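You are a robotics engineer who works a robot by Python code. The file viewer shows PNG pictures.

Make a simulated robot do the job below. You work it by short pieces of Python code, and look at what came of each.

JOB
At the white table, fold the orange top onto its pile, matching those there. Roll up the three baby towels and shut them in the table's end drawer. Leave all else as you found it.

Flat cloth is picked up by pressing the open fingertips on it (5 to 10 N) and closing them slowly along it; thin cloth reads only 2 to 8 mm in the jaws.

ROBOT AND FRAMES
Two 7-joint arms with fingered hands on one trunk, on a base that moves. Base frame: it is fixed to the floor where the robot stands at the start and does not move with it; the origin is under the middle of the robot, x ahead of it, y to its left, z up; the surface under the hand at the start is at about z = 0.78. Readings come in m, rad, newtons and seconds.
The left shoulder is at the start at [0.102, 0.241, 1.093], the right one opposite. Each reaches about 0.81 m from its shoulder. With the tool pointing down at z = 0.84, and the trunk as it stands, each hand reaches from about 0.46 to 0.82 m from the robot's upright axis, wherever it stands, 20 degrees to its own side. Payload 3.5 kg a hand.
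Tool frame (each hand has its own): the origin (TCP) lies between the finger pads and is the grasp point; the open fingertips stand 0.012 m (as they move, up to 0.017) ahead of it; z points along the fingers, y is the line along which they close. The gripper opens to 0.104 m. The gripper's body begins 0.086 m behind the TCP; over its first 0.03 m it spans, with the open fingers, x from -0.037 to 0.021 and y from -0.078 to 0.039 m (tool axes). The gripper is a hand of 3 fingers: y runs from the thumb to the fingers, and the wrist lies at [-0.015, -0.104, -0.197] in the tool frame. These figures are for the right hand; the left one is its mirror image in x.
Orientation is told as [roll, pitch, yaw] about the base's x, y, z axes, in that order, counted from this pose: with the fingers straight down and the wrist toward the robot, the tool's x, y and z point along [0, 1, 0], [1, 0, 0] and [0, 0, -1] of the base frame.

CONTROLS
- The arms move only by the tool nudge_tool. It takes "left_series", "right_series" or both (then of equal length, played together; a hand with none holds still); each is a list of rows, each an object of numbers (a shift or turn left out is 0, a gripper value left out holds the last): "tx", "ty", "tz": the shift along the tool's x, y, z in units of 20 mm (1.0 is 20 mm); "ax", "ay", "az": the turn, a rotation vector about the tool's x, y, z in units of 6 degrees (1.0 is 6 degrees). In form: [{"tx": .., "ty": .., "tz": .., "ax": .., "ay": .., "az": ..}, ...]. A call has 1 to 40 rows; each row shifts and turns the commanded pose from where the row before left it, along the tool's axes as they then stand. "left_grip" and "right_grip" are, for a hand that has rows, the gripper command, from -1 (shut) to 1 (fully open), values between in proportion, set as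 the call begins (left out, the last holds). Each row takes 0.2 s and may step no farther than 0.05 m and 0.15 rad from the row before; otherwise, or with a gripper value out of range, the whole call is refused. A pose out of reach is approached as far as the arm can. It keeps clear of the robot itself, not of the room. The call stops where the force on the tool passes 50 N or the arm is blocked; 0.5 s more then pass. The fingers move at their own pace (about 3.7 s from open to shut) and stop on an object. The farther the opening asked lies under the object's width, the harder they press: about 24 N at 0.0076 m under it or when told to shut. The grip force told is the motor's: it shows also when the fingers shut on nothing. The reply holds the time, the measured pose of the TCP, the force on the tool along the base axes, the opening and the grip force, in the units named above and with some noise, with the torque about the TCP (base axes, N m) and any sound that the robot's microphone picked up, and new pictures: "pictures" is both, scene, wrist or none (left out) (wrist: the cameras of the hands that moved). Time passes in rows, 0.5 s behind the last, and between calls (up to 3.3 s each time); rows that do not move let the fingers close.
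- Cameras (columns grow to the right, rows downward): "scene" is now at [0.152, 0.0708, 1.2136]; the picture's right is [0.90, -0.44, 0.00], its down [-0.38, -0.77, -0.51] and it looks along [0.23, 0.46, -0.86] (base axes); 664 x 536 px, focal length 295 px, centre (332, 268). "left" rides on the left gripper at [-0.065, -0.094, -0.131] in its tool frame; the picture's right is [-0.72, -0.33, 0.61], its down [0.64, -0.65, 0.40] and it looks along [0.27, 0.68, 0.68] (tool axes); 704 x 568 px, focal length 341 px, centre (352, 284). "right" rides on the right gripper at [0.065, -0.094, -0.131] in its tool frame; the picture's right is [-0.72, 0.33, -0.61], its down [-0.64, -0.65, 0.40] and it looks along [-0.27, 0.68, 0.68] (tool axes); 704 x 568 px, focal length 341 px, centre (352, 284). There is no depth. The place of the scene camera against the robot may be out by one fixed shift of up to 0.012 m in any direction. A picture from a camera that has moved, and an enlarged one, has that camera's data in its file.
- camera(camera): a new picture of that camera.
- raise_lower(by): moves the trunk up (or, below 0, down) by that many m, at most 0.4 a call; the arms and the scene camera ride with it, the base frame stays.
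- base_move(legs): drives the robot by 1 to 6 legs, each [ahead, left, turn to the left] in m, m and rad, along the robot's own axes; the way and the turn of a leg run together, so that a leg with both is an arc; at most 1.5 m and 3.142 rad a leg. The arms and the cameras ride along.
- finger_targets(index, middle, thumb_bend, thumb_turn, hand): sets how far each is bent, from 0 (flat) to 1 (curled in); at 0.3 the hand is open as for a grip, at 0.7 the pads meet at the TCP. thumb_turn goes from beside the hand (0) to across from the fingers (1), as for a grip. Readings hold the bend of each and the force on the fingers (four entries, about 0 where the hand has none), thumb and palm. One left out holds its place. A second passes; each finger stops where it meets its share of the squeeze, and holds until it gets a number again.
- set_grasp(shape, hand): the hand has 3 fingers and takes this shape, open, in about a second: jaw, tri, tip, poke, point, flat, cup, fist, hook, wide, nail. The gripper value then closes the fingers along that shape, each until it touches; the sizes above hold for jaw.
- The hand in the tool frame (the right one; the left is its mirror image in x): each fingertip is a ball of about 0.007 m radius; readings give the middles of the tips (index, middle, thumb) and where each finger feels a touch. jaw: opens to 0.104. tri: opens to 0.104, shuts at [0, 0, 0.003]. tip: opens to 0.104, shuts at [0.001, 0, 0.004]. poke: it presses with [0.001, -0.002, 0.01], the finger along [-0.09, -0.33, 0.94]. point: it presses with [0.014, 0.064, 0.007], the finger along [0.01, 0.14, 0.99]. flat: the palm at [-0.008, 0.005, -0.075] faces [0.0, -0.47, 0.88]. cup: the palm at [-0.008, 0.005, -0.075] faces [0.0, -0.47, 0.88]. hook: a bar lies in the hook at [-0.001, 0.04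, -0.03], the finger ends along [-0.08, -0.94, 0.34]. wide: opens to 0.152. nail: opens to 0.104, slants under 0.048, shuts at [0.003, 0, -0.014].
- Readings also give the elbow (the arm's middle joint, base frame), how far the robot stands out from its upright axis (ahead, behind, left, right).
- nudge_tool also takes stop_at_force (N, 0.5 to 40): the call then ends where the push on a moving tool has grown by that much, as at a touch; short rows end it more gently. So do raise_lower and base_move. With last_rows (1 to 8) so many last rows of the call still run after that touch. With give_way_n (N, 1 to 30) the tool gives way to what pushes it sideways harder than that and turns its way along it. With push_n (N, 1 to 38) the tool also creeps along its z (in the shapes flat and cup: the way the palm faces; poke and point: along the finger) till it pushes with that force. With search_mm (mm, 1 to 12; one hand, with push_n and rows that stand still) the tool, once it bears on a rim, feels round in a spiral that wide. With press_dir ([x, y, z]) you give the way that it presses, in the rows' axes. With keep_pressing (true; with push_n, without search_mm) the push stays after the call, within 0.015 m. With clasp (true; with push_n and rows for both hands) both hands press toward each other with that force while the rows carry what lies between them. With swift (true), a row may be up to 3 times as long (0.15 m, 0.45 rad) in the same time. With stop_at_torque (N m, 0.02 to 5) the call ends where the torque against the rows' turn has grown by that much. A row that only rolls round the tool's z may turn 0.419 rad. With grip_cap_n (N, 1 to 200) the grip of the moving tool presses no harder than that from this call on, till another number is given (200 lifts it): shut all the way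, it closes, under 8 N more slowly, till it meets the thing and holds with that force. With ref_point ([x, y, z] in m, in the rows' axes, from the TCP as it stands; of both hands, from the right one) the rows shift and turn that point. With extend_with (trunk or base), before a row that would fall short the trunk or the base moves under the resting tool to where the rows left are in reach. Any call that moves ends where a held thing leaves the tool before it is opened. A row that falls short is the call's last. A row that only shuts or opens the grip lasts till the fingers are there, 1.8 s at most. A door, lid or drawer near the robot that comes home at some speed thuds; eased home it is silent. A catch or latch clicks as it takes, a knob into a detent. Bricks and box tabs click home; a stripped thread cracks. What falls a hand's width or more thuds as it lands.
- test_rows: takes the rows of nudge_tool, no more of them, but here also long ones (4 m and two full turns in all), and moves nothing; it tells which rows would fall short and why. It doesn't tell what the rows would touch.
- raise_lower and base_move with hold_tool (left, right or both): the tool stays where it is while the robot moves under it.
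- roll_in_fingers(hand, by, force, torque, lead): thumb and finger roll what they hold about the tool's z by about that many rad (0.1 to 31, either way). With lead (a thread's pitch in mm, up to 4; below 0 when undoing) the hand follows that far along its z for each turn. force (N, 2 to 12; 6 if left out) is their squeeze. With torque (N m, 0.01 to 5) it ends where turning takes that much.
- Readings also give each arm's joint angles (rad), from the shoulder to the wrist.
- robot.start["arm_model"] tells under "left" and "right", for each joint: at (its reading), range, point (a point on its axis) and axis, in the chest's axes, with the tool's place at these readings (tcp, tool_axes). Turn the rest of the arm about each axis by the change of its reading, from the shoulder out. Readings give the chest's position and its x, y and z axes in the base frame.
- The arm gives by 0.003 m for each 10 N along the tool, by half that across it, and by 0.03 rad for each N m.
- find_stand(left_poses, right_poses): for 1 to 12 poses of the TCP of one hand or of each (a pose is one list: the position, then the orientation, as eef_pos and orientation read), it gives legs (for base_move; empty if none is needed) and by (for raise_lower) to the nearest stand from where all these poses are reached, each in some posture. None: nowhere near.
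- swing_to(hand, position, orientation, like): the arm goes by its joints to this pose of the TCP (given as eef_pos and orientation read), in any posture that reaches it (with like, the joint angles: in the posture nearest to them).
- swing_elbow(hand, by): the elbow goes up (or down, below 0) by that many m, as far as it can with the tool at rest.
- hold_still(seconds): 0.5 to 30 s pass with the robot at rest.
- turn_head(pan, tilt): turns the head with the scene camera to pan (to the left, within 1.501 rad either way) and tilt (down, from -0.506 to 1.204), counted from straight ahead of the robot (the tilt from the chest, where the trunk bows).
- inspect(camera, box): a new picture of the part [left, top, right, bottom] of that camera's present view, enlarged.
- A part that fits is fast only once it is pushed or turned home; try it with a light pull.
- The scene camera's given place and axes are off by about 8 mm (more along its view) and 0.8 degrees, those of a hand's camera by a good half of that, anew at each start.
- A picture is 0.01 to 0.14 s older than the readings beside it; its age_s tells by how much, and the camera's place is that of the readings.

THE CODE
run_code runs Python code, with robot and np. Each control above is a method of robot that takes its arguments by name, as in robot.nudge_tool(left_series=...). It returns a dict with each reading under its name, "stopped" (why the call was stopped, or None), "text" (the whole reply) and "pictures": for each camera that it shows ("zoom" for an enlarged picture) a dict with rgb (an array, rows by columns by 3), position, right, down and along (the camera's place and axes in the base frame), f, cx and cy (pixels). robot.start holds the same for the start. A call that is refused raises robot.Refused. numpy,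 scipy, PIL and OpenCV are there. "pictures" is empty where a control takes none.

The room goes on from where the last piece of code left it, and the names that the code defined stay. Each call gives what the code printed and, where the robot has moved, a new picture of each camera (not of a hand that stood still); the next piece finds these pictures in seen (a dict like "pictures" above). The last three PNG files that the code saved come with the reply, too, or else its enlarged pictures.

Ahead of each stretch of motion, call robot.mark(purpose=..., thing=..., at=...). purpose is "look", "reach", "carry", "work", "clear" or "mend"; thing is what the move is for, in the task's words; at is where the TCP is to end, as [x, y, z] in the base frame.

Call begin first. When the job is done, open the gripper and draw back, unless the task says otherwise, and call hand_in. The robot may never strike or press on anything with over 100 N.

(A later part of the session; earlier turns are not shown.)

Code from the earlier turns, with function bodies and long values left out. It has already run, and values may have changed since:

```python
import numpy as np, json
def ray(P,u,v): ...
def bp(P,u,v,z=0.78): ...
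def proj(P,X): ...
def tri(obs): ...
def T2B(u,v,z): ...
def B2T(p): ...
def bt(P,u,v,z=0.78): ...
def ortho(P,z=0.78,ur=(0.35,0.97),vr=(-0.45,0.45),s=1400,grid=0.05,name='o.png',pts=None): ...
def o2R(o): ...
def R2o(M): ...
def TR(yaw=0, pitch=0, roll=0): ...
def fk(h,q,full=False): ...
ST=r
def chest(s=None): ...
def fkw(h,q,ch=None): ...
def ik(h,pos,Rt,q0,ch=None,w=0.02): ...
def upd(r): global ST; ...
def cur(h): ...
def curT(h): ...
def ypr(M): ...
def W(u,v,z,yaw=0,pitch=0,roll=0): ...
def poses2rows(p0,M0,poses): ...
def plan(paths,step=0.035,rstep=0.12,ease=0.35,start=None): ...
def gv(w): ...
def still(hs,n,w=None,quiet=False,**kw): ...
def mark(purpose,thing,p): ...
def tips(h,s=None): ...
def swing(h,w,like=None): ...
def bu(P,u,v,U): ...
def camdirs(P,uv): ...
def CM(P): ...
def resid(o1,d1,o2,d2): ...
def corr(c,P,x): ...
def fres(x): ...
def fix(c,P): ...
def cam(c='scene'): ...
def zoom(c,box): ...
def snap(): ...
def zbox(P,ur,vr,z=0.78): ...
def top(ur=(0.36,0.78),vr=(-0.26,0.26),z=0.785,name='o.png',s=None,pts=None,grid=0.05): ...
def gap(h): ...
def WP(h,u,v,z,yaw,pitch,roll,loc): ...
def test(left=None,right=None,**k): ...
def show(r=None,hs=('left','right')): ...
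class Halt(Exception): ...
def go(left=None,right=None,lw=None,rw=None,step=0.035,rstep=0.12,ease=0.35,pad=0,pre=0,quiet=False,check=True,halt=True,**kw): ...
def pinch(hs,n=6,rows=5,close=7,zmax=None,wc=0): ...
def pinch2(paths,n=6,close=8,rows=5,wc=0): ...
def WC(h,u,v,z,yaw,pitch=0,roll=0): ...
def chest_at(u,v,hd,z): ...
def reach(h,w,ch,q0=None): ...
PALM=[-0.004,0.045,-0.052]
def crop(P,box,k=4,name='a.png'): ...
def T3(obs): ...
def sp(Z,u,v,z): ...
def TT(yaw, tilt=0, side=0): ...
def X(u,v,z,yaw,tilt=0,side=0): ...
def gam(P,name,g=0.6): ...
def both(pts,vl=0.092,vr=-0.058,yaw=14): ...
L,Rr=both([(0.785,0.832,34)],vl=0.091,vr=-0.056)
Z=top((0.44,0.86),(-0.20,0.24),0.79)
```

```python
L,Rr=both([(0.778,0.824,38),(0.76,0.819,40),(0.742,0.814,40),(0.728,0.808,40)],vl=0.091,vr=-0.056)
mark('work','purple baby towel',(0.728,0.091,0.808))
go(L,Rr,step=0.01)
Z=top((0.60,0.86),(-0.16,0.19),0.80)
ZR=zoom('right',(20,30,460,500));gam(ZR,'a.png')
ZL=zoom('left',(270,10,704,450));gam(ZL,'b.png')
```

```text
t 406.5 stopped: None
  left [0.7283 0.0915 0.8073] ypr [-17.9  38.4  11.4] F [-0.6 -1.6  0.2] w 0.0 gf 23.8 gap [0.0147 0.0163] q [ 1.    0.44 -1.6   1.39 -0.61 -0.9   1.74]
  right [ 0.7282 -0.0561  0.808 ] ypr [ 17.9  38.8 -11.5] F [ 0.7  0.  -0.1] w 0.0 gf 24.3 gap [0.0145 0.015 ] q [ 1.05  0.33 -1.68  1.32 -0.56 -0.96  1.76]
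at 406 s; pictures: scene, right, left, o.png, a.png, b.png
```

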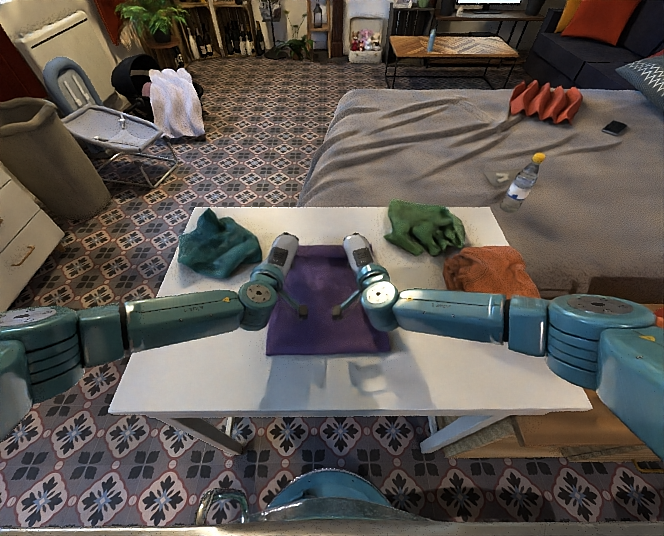

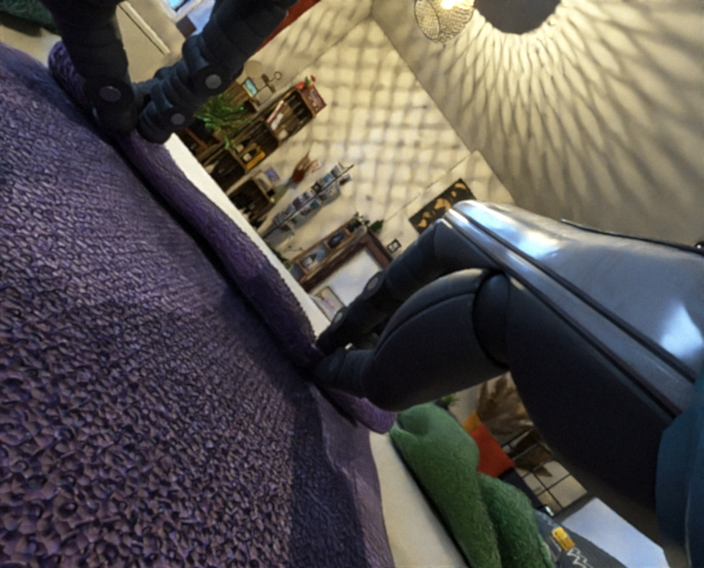

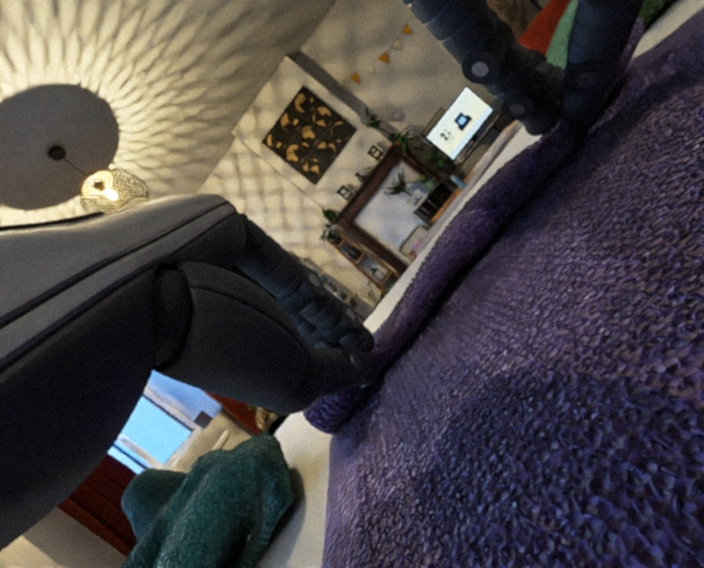

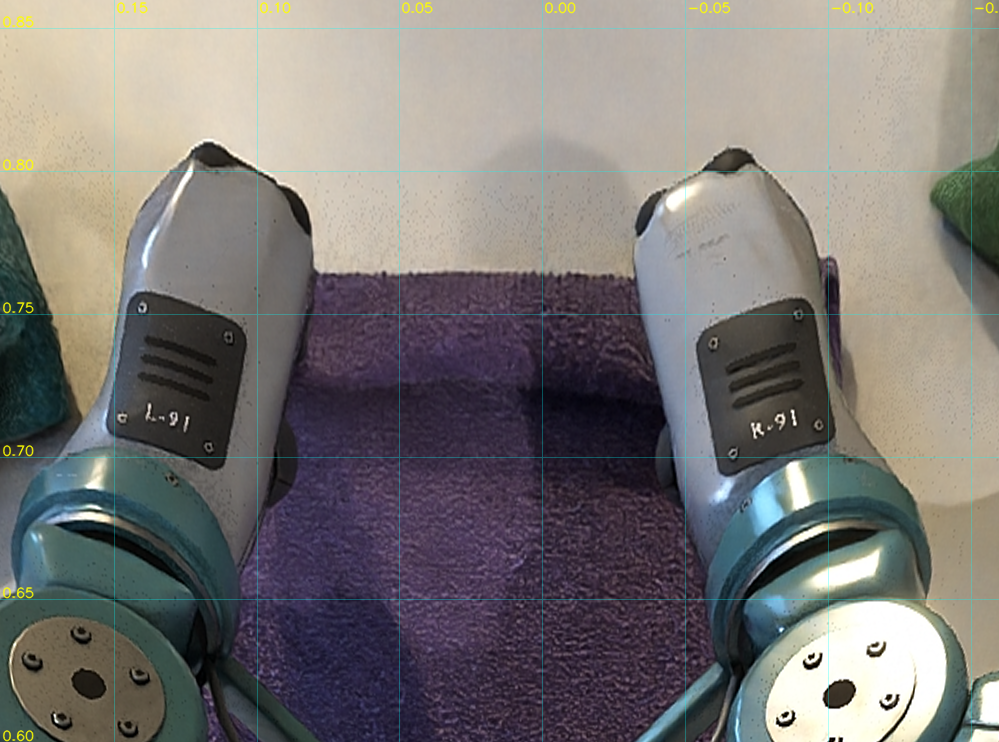

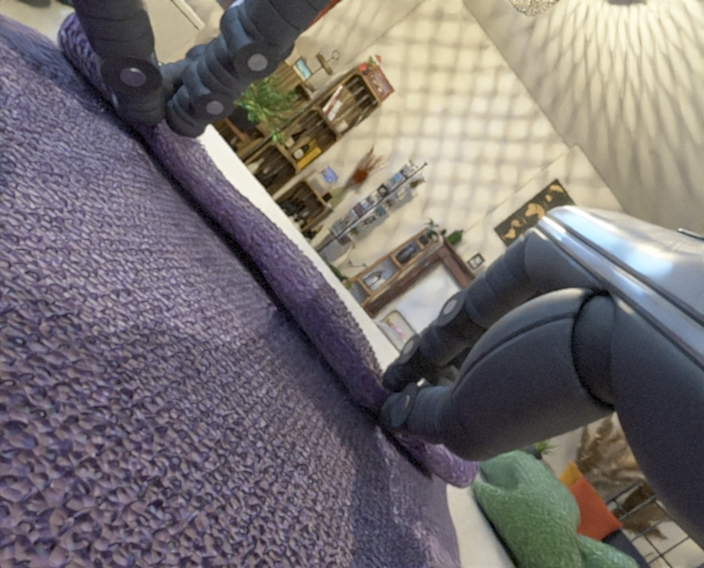

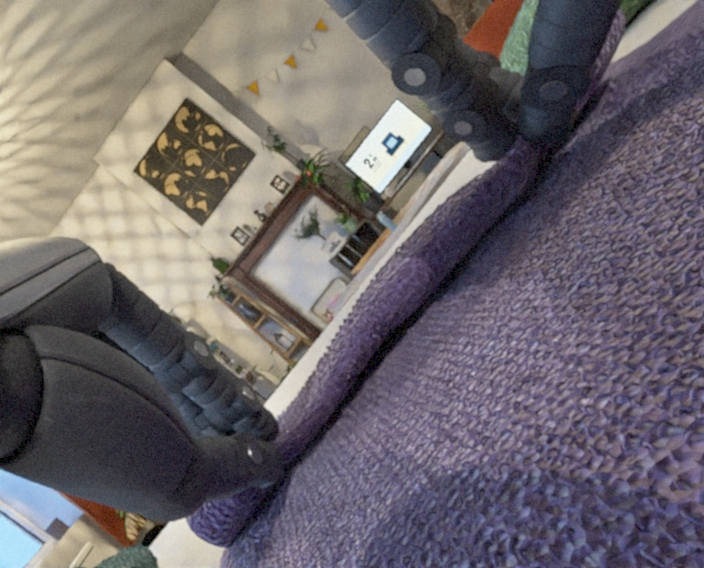

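```python
mark('clear','purple baby towel',(0.722,0.091,0.822))
still(['left','right'],4,w=0.03,quiet=True)
L,Rr=both([(0.722,0.824,36),(0.738,0.836,18),(0.763,0.825,0)],vl=0.089,vr=-0.058)
mark('reach','purple baby towel',(0.763,0.089,0.825))
go(L,Rr,step=0.02,halt=False)
Z=top((0.60,0.86),(-0.16,0.19),0.80)
```

```text
t 410.3 stopped: None
  left [0.7642 0.0896 0.8251] ypr [-14.2   0.4   0.1] F [-0.9 -0.5  0.6] w 0.0292 gf 0.1 gap [0.0464 0.047 ] q [ 1.39  0.27 -1.67  0.99  0.95 -0.73  0.78]
  right [ 0.7633 -0.0578  0.825 ] ypr [14.2 -0.1 -0.1] F [-0.   0.2 -0.4] w 0.0316 gf 0.0 gap [0.0448 0.0455] q [ 1.38  0.16 -1.66  0.9   0.95 -0.75  0.78]
at 410 s; pictures: scene, right, left, o.png
```

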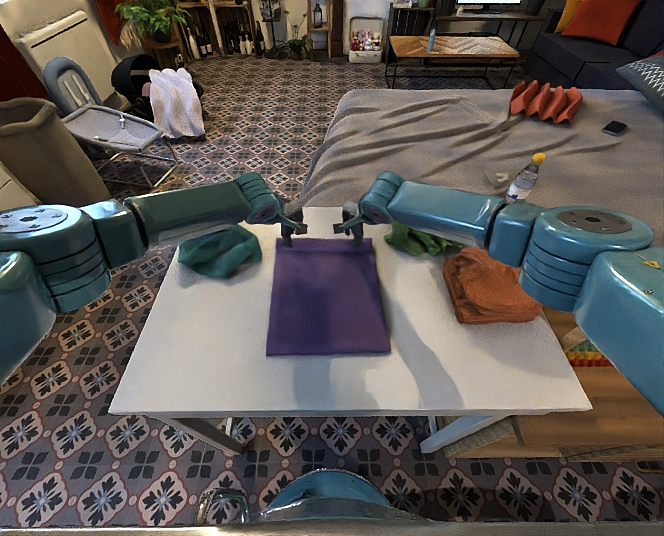

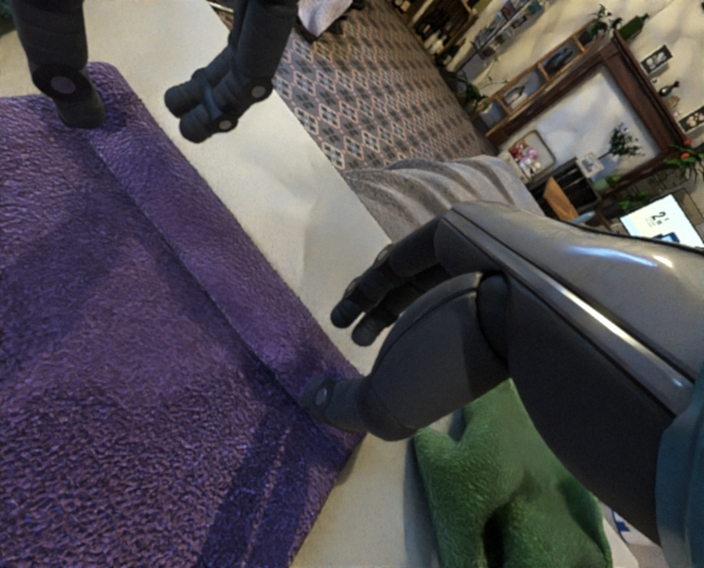

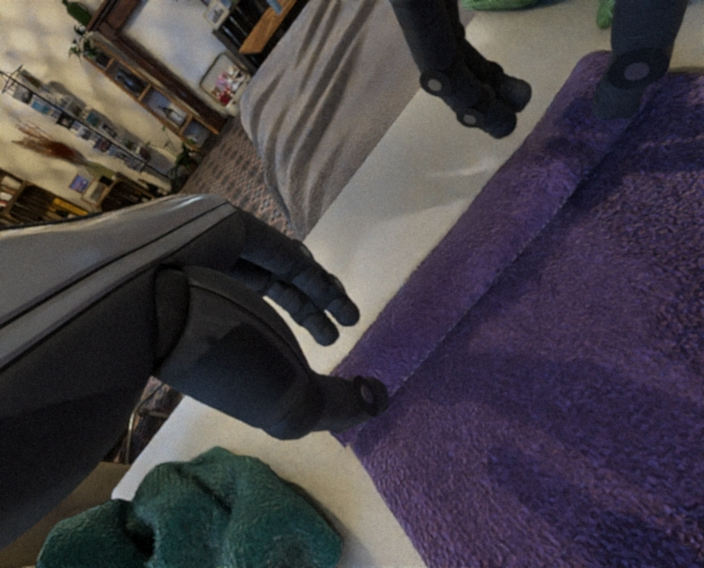

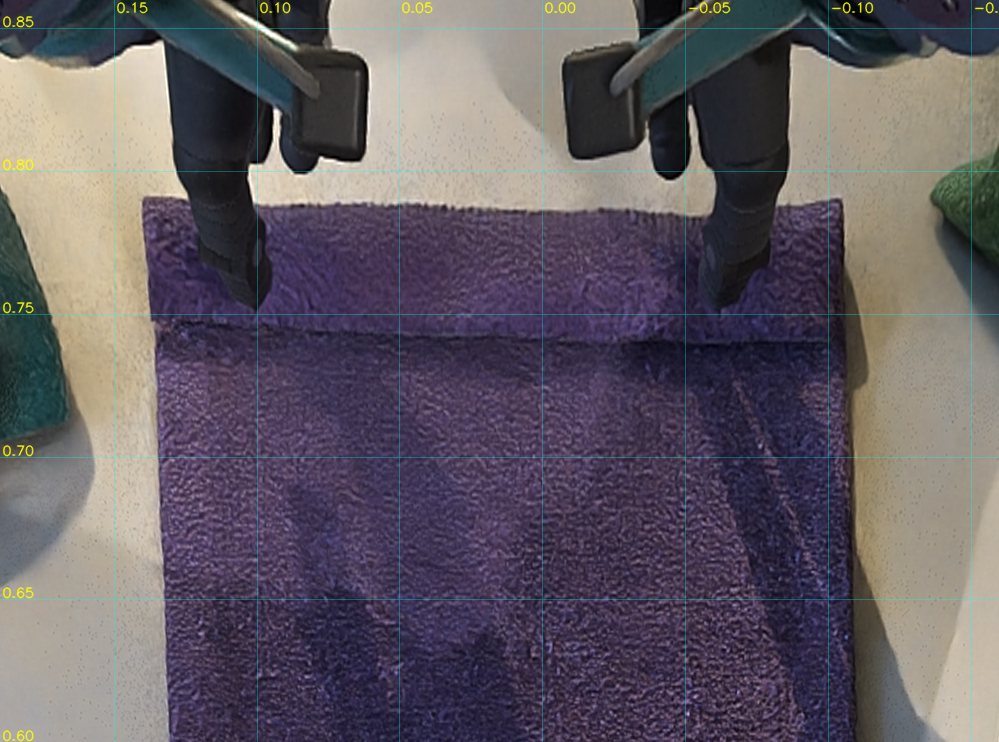

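```python
mark('reach','purple baby towel',(0.75,0.089,0.80))
for h in ('left','right'): r=upd(robot.set_grasp(shape='flat',hand=h))
print(r['text'])
print(PALM)
```

```text
time_s: 412.1
left_eef_pos: [0.6574, 0.3981, 0.8249]
left_orientation: [0.0, -0.007, 0.189]
left_contact_force: [-0.1, -1.2, 0.3]
left_wrist_torque: [0.19, 0.02, 0.1]
left_gripper_width: 0.0
left_gripper_force: 0.1
left_shape: flat
left_bend: [0.0, 0.0, 0.32, 0.0]
left_finger forces: [0.0, 0.1, 0.0, 0.1, 0.1, 0.1]
left_fingertips: [[-0.0118, 0.0963, -0.0248], [0.0114, 0.106, -0.0197], [-0.0418, 0.0567, -0.0471]]
left_joint angles: [1.389, 0.269, -1.674, 0.993, 0.937, -0.731, 0.799]
left_elbow: [0.293, 0.454, 1.112]
right_eef_pos: [0.7182, 0.2642, 0.8246]
right_orientation: [-0.002, 0.0, 0.674]
right_contact_force: [0.2, 0.1, -0.3]
right_wrist_torque: [-0.02, 0.0, -0.01]
right_gripper_width: 0.0959
right_gripper_force: 0.0
right_shape: flat
right_bend: [0.06, 0.05, 0.33, 0.1]
right_finger forces: [0.0, 0.1, 0.0, 0.0, 0.0, 0.1]
right_fingertips: [[0.0111, 0.0903, -0.0178], [-0.0104, 0.0989, -0.0123], [0.044, 0.0541, -0.0466]]
right_joint angles: [1.381, 0.162, -1.658, 0.901, 0.941, -0.752, 0.787]
right_elbow: [0.525, -0.049, 1.109]
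trunk travel left (down, up): [-0.301, 0.453]
robot x, y, heading: [0.0954, 0.0454, 0.426]
stands out: [0.77, 0.24, 0.36, 0.33]
chest position: [0.1378, 0.0617, 1.2076]
chest axes: [[0.9033, 0.4101, -0.1261], [-0.4134, 0.9106, 0.0], [0.1148, 0.0521, 0.992]]
head pan, tilt: [-0.002, 0.902]
[-0.004, 0.045, -0.052]
at 412 s; pictures: scene, right, left
```

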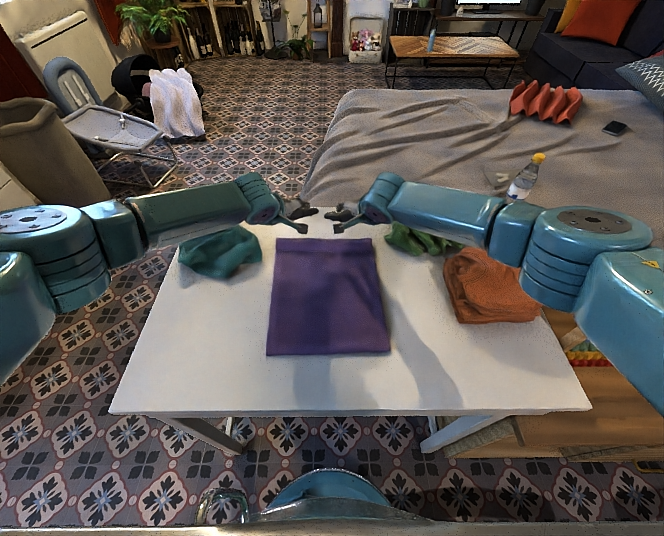

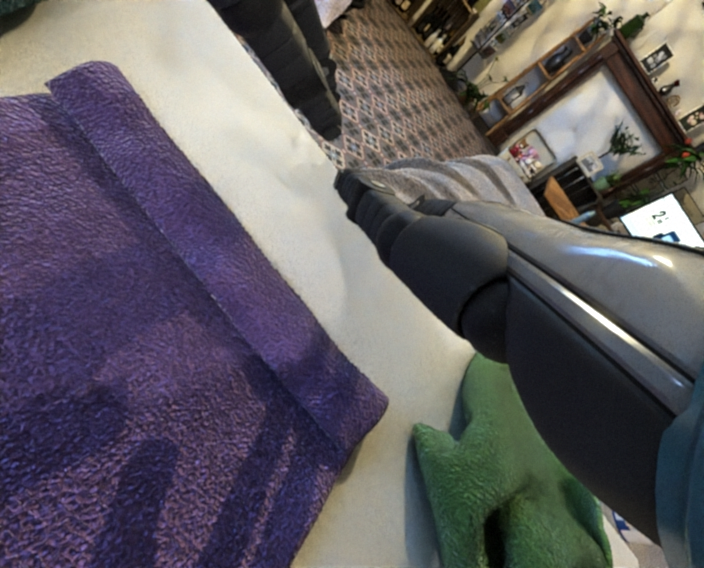

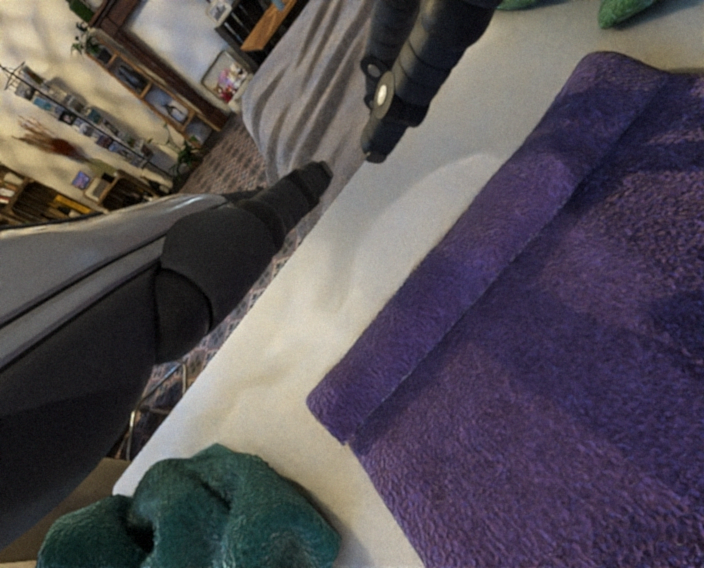

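```python
PR=cam('right');PL=cam('left');PS=cam('scene')
p,M=cur('right');nn=np.array([0,-0.47,0.88]);nn/=np.linalg.norm(nn);aa=np.array([0,nn[2],-nn[1]])
for px,x0 in [((337,180),0.042),((385,265),0.036),((425,305),0.032),((465,340),0.027),((505,365),0.02),((520,405),0.015),((545,450),0.012),((585,500),0.01),((630,535),0.01)]:
    o,d=ray(PR,*px);o=M.T@(o-p);d=M.T@d;q=o+d*(x0-o[0])/d[0];print(px,'a %.3f n %.3f'%(q@aa,q@nn))
ZR=zoom('right',(30,40,160,145));gam(ZR,'a.png')
ZL=zoom('left',(560,30,690,135));gam(ZL,'b.png')
# outline of the tube's ends on the planes V=const
for P,V0,pxs in [(PR,0.137,[(47,83),(62,73),(88,61),(108,63),(120,72)]),(PL,-0.105,[(672,73),(640,58),(605,51),(587,55),(578,66)])]:
    for px in pxs:
        o,d=ray(P,*px);o=B2T(o);d=B2T(d);q=o+d*(V0-o[1])/d[1];print(px,q.round(4))
print(ST['right_fingertips'])
```

```text
(337, 180) a 0.472 n -0.017
(385, 265) a -0.045 n -0.058
(425, 305) a -0.074 n -0.062
(465, 340) a -0.086 n -0.065
(505, 365) a -0.090 n -0.067
(520, 405) a -0.095 n -0.064
(545, 450) a -0.102 n -0.063
(585, 500) a -0.110 n -0.064
(630, 535) a -0.115 n -0.066
(47, 83) [0.7539 0.137  0.7959]
(62, 73) [0.7602 0.137  0.8016]
(88, 61) [0.7715 0.137  0.8085]
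(108, 63) [0.7815 0.137  0.8073]
(120, 72) [0.7888 0.137  0.8014]
(672, 73) [ 0.749  -0.105   0.7929]
(640, 58) [ 0.7622 -0.105   0.8013]
(605, 51) [ 0.778  -0.105   0.8057]
(587, 55) [ 0.7875 -0.105   0.8036]
(578, 66) [ 0.7936 -0.105   0.7966]
[[0.0111, 0.0903, -0.0178], [-0.0104, 0.0989, -0.0123], [0.044, 0.0541, -0.0466]]
at 412 s; pictures: a.png, b.png
```

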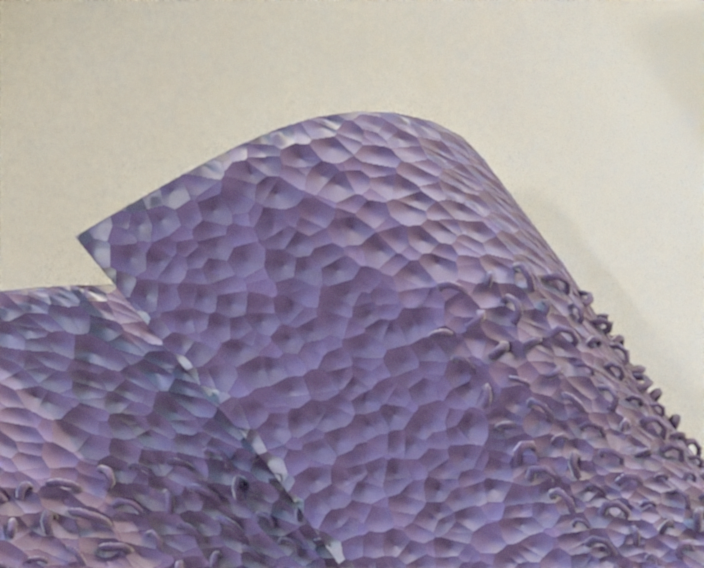

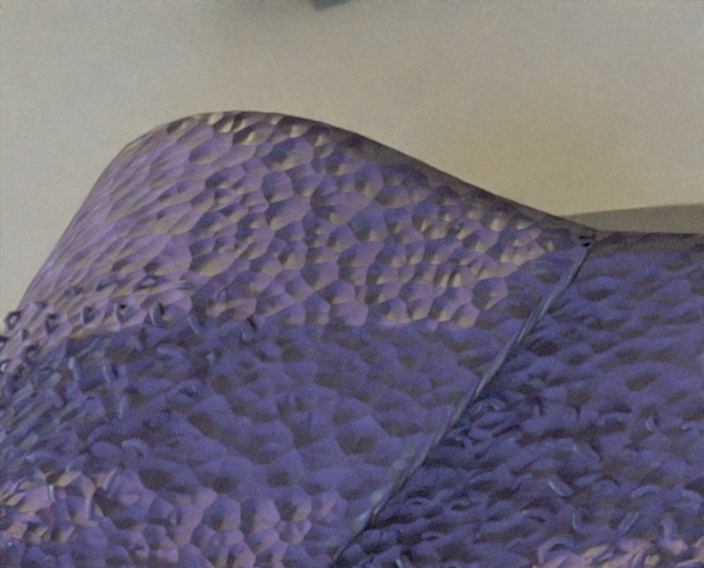

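```python
def FP(h,u,v,z,yaw,tilt,a,side=0): return WP(h,u,v,z,yaw,tilt,side,a*aa-0.060*nn)
def fboth(pts,vl=0.086,vr=-0.056,yaw=10):
    return [FP('left',u,vl,z,-yaw,t,a) for u,z,t,a in pts],[FP('right',u,vr,z,yaw,t,a) for u,z,t,a in pts]
L,Rr=fboth([(0.785,0.835,12,0.015),(0.781,0.803,15,0.015)])
mark('reach','purple baby towel',B2T(L[-1][0]))
go(L,Rr,step=0.02)
print([B2T(t).round(3) for t in tips('left')],[B2T(t).round(3) for t in tips('right')])
L,Rr=fboth([(0.766,0.807,15,0.03),(0.751,0.809,15,0.045)])
mark('work','purple baby towel',B2T(L[-1][0]))
go(L,Rr,step=0.01,ease=0.1)
Z=top((0.60,0.86),(-0.16,0.19),0.80)
```

```text
t 413.6 stopped: None
  left [0.7535 0.0903 0.7478] ypr [-10.1  14.9   0.1] F [-0.7 -1.   0.7] w 0.0 gf 0.1 gap [0.0529 0.0758] q [ 1.13  0.28 -1.63  1.    0.15 -0.59  1.41]
  right [ 0.7535 -0.0615  0.7476] ypr [10.1 15.  -0.1] F [-0.4  0.3 -0.2] w 0.0 gf 0.0 gap [0.0529 0.076 ] q [ 1.14  0.18 -1.66  0.93  0.15 -0.6   1.44]
[array([0.837, 0.063, 0.797]), array([0.851, 0.084, 0.794]), array([0.789, 0.043, 0.808])] [array([ 0.837, -0.035,  0.797]), array([ 0.852, -0.054,  0.793]), array([ 0.789, -0.014,  0.807])]
t 415.5 stopped: None
  left [0.6942 0.0964 0.761 ] ypr [-9.9 15.1 -0.4] F [ 0.  -1.1  0. ] w 0.0 gf 0.0 gap [0.0551 0.0779] q [ 1.09  0.46 -1.62  1.41  0.04 -0.8   1.49]
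  right [ 0.6944 -0.0658  0.7608] ypr [10.  15.  -0.1] F [ 0.2 -0.1 -0.5] w 0.0 gf 0.1 gap [0.0529 0.076 ] q [ 1.12  0.36 -1.66  1.35  0.06 -0.85  1.52]
at 415 s; pictures: scene, right, left, o.png
```

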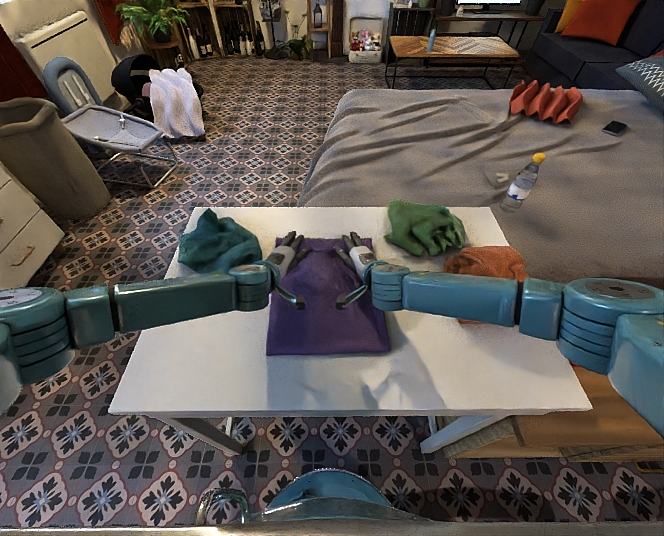

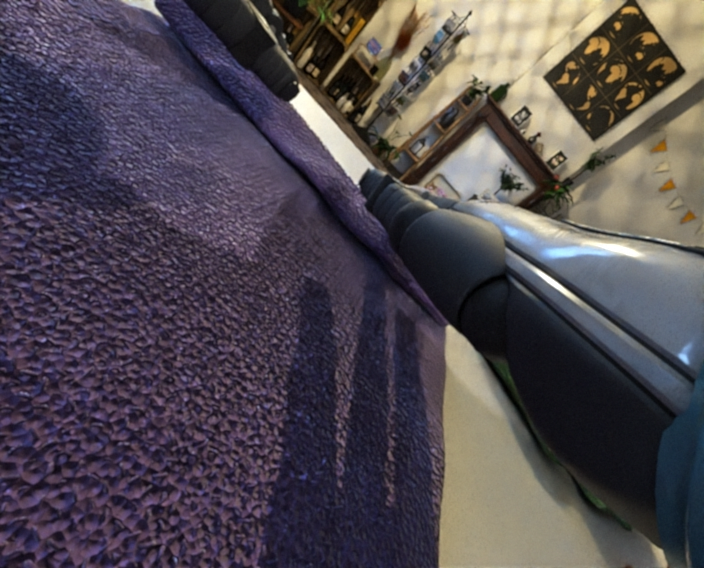

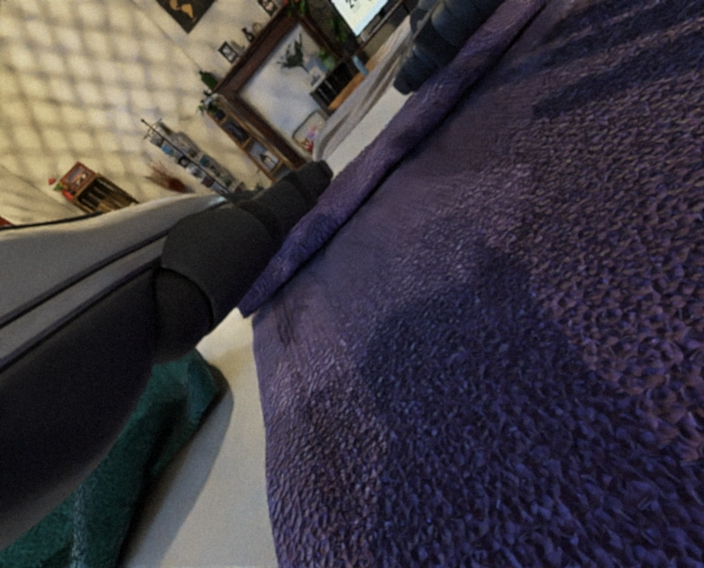

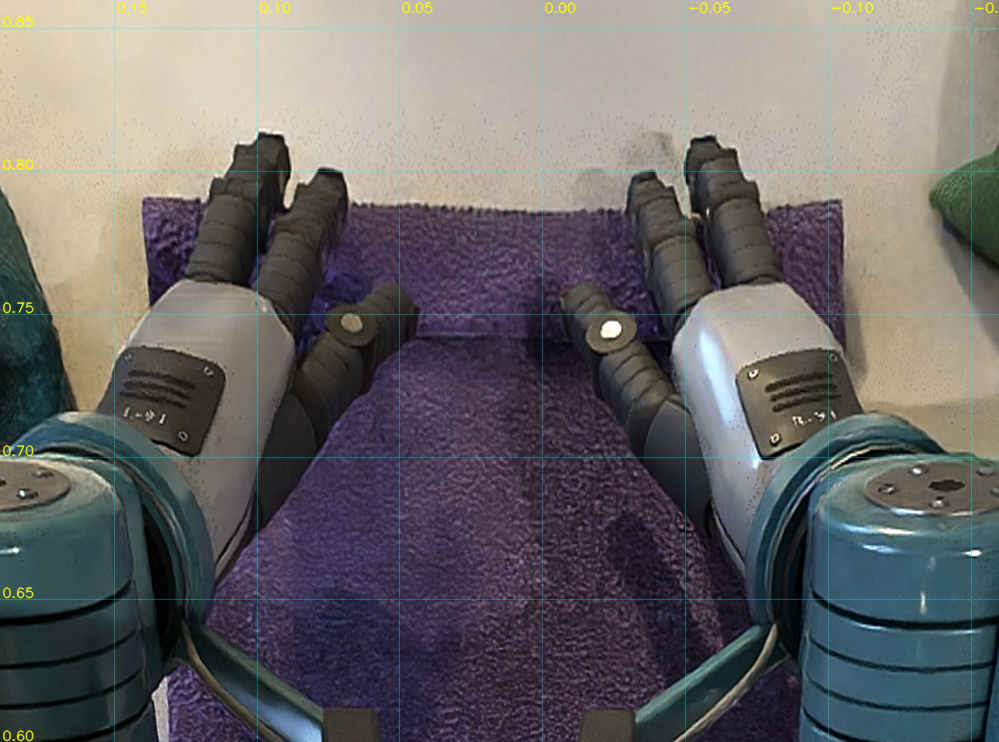

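```python
mark('mend','purple baby towel',(0.78,0.088,0.83))
L,Rr=both([(0.715,0.795,10),(0.78,0.835,0)],vl=0.088,vr=-0.056)
go(L,Rr,step=0.03,quiet=True)
for h in ('left','right'): r=upd(robot.set_grasp(shape='jaw',hand=h))
L,Rr=both([(0.783,0.822,0)],vl=0.088,vr=-0.056)
go(L,Rr,lw=0.03,rw=0.03,pad=8)
Z=top((0.60,0.86),(-0.16,0.19),0.80)
```

```text
t 422.1 stopped: None
  left [0.7833 0.0885 0.8222] ypr [-13.8  -0.1   0.2] F [-0.9 -1.   0.5] w 0.0292 gf 0.1 gap [0.0452 0.0466] q [ 1.37  0.18 -1.63  0.78  1.04 -0.7   0.62]
  right [ 0.7832 -0.0562  0.8225] ypr [14.3  0.1  0.5] F [ 0.  -0.1 -0.3] w 0.0275 gf 0.1 gap [0.046  0.0467] q [ 1.37  0.07 -1.64  0.68  1.07 -0.69  0.61]
at 422 s; pictures: scene, right, left, o.png
```

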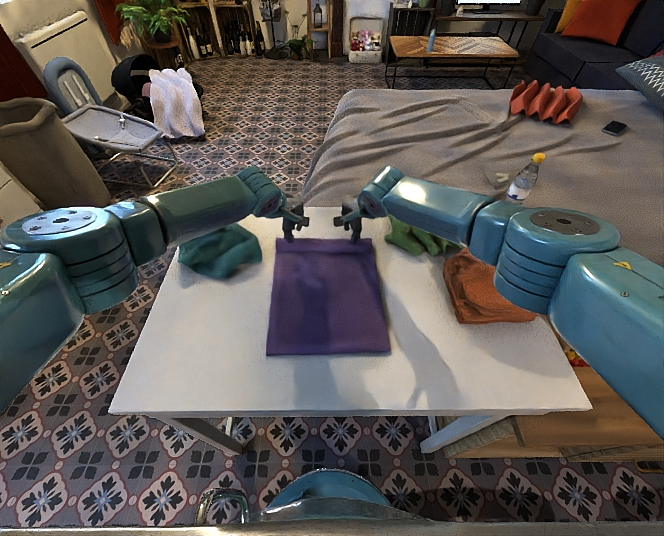

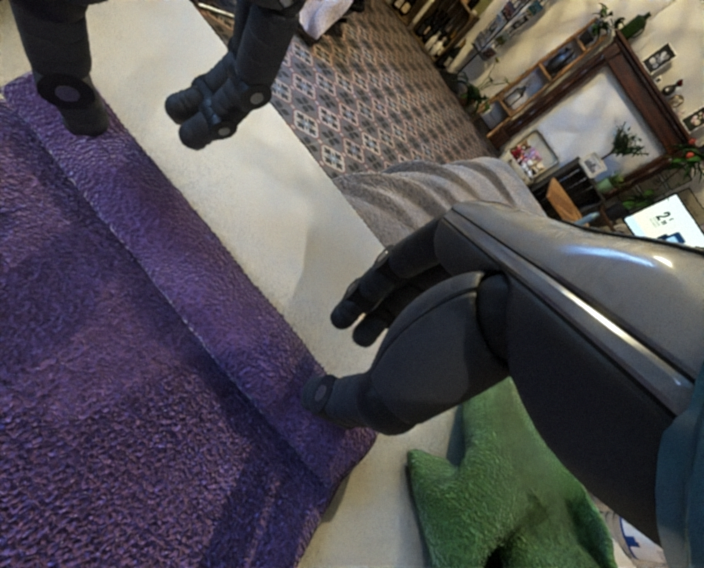

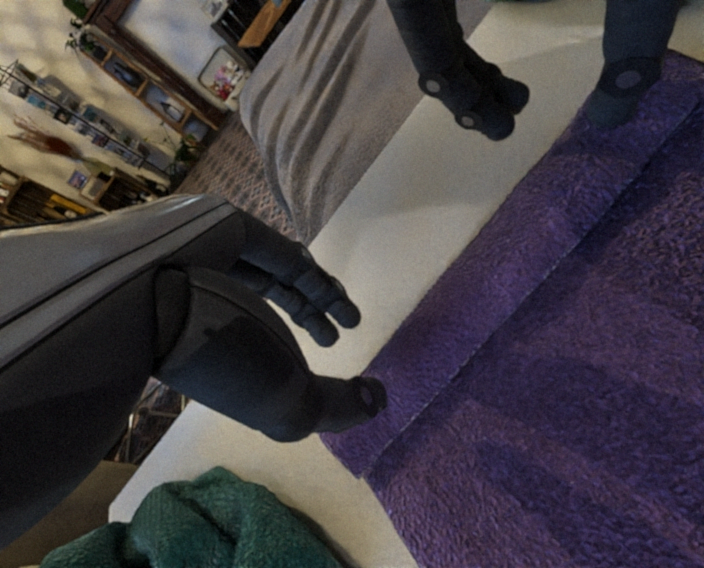

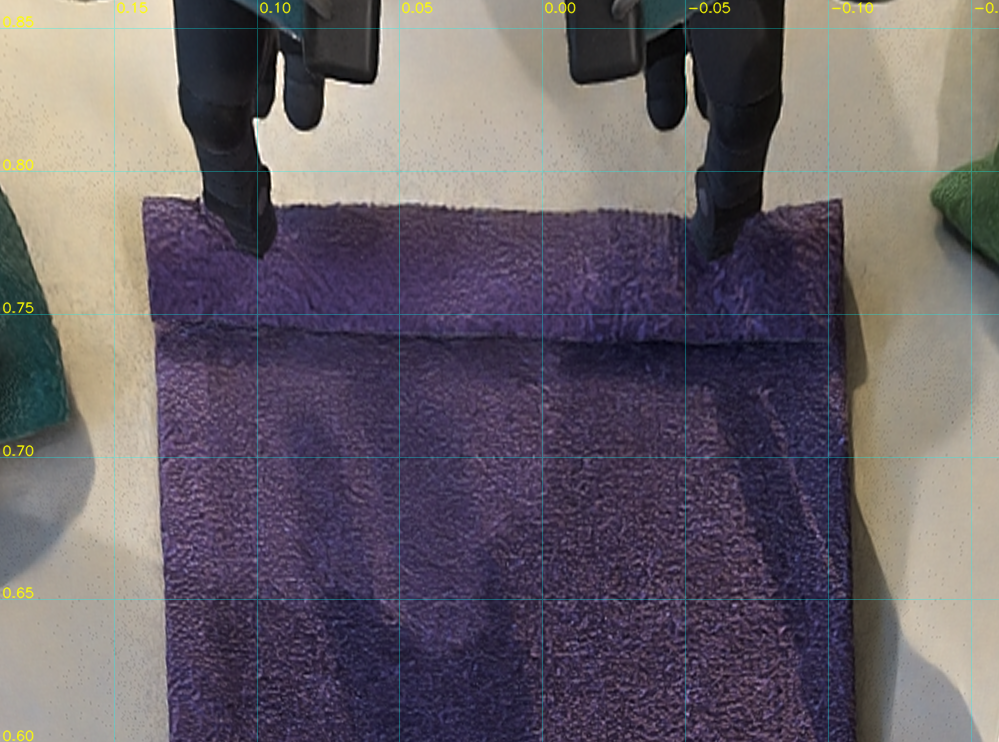

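```python
mark('reach','purple baby towel',(0.783,0.088,0.797))
go([X(0.785,0.088,0.80,-14,0)],[X(0.783,-0.056,0.80,14,0)],step=0.015,quiet=True)
pinch2({'left':(-0.005,0),'right':(-0.005,0)},n=4,close=6,rows=3)
Z=top((0.60,0.86),(-0.16,0.19),0.80)
```

```text
t 428.4 stopped: None
  left [0.7803 0.0864 0.7966] ypr [-13.8   0.2  -0.4] F [ 1.  -2.8  4.3] w 0.0 gf 23.4 gap [0.0131 0.0151] q [ 1.32  0.14 -1.62  0.7   1.04 -0.64  0.59]
  right [ 0.7791 -0.0545  0.7966] ypr [14.   0.1 -0.2] F [1.8 1.9 4.4] w 0.0 gf 24.4 gap [0.0148 0.0173] q [ 1.32  0.01 -1.63  0.58  1.05 -0.64  0.58]
  z pressed [0.7964 0.7965] f [2.5 4.8]
at 428 s; pictures: scene, right, left, o.png
```

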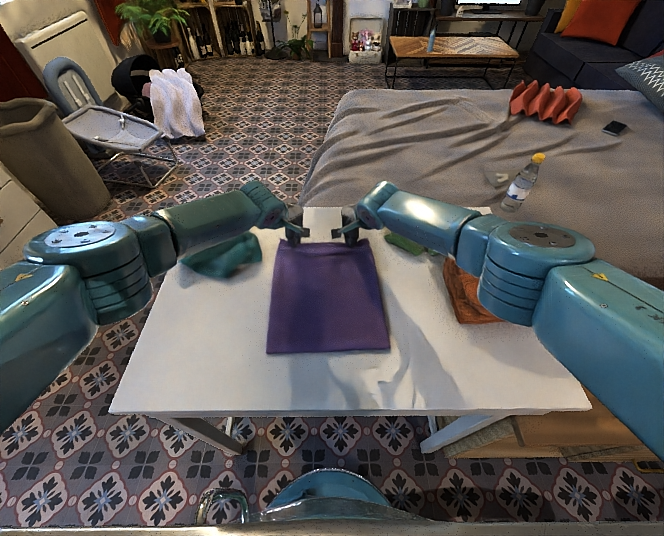

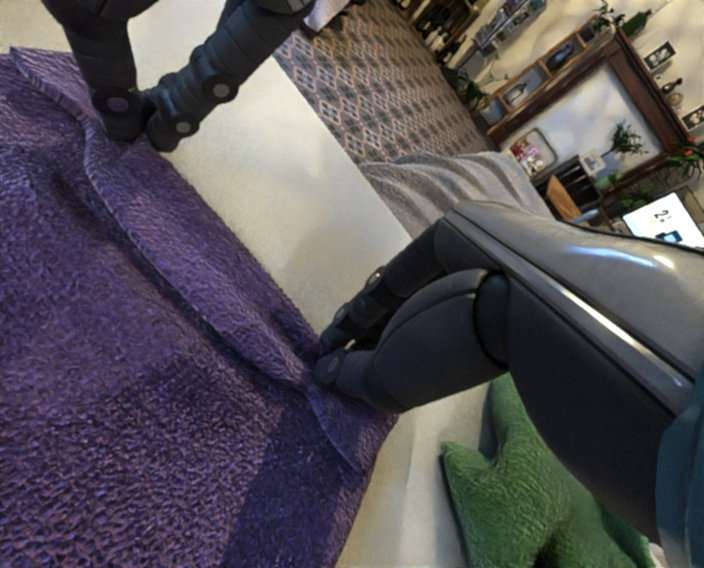

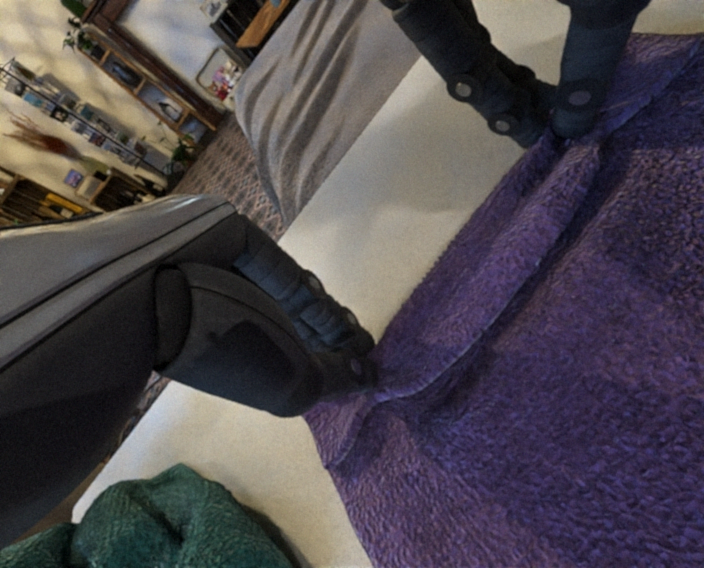

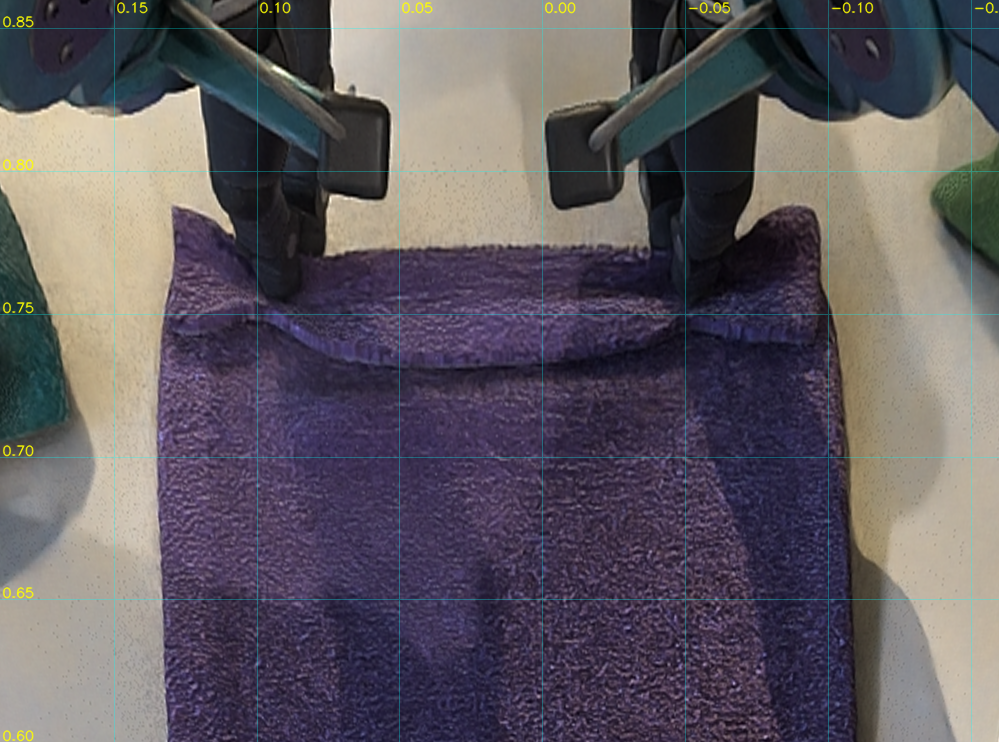

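```python
L,Rr=both([(0.779,0.816,14),(0.767,0.833,31),(0.742,0.833,40),(0.716,0.821,40),(0.699,0.808,40)],vl=0.086,vr=-0.054)
mark('work','purple baby towel',(0.699,0.086,0.808))
go(L,Rr,step=0.012)
Z=top((0.58,0.84),(-0.16,0.19),0.80)
ZR=zoom('right',(20,30,460,500));gam(ZR,'a.png')
```

```text
t 431.3 stopped: None
  left [0.6984 0.0869 0.806 ] ypr [-17.9  38.4  11.3] F [-0.5 -3.6  0.9] w 0.0 gf 24.1 gap [0.0131 0.0151] q [ 0.91  0.47 -1.53  1.5  -0.65 -0.95  1.67]
  right [ 0.698  -0.0555  0.8056] ypr [ 17.7  38.2 -11.1] F [ 0.5  1.8 -0.1] w 0.0 gf 24.0 gap [0.0145 0.0171] q [ 1.01  0.37 -1.68  1.44 -0.57 -1.04  1.73]
at 431 s; pictures: scene, right, left, o.png, a.png
```

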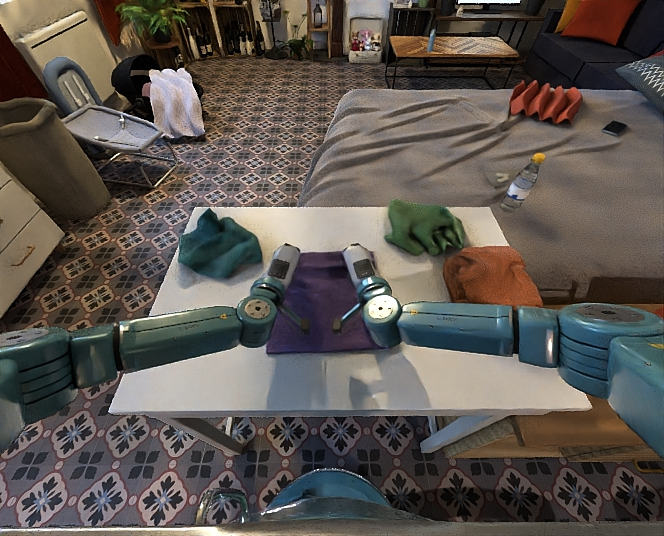

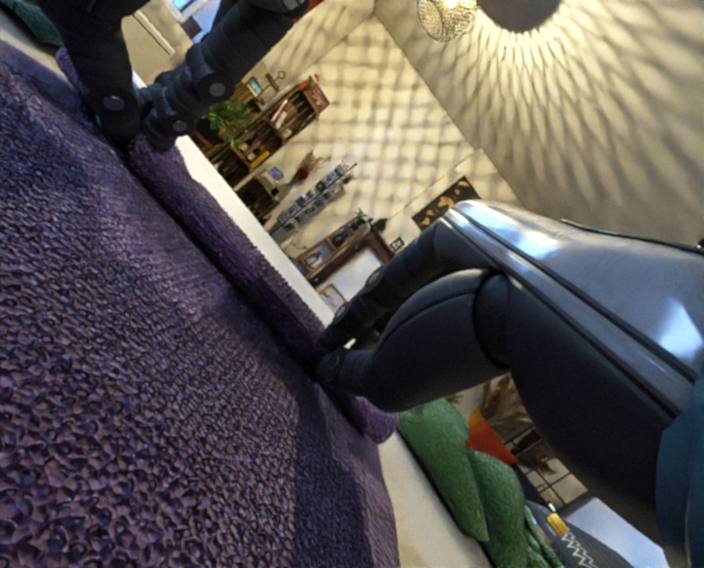

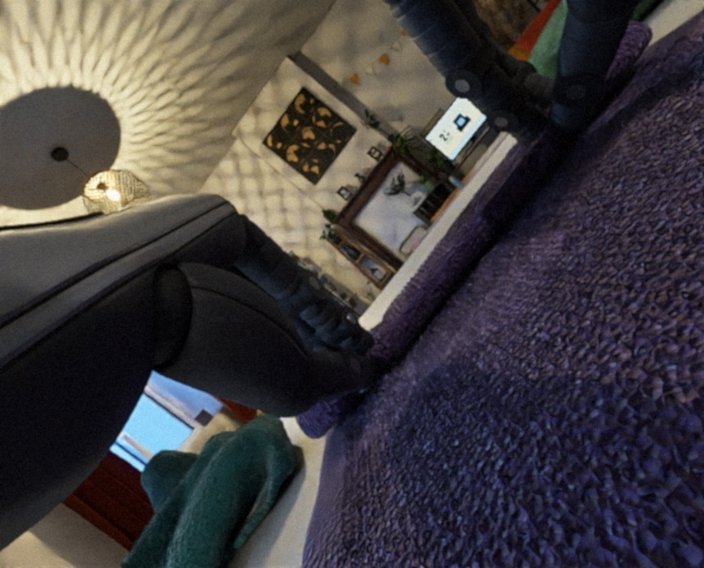

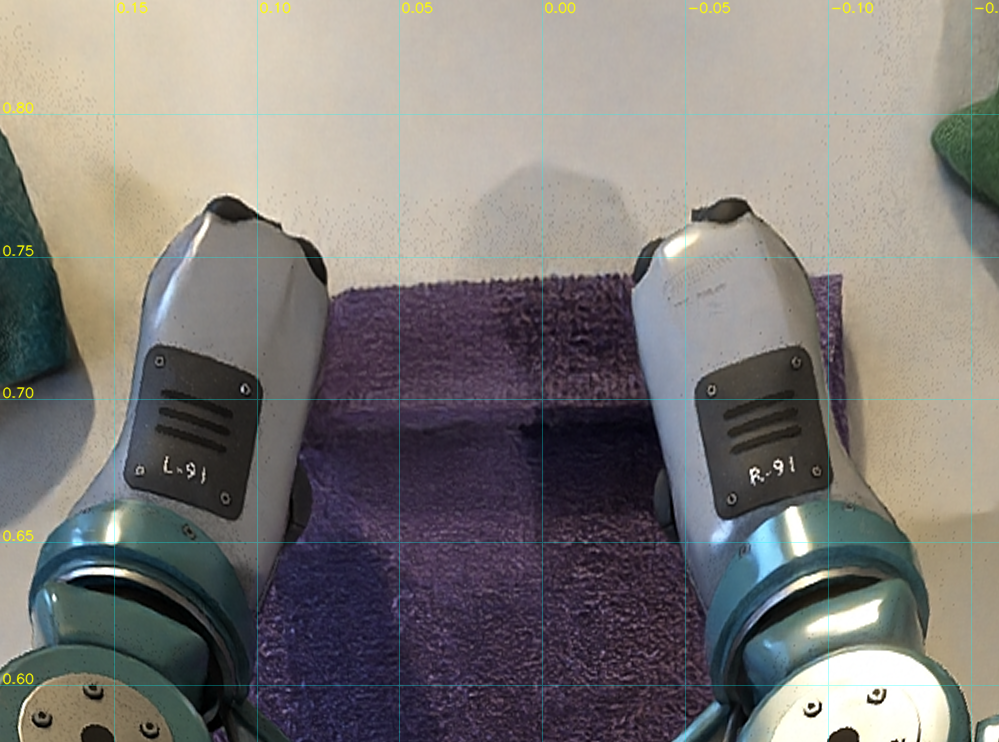

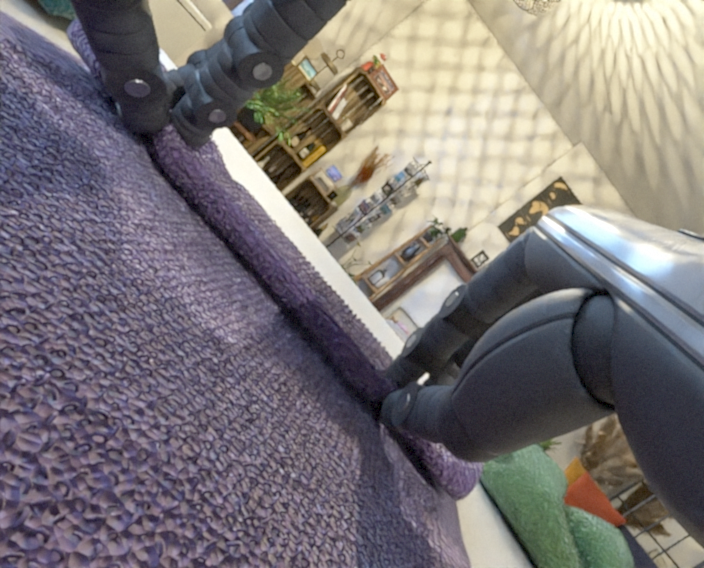

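```python
mark('reach','purple baby towel',(0.738,-0.054,0.822))
still(['right'],4,w=0.03,quiet=True)
L,Rr=both([(0.695,0.823,35),(0.712,0.834,17),(0.738,0.824,0)],vr=-0.054)
go(None,Rr,step=0.02,halt=False)
Z=top((0.58,0.84),(-0.16,0.19),0.80)
```

```text
t 434.8 stopped: None
  right [ 0.738  -0.0537  0.8232] ypr [14.3  0.1 -0. ] F [ 0.1 -0.4 -0.3] w 0.0316 gf 0.0 gap [0.0457 0.0465] q [ 1.34  0.24 -1.61  1.09  0.8  -0.83  0.9 ]
at 435 s; pictures: scene, right, o.png
```

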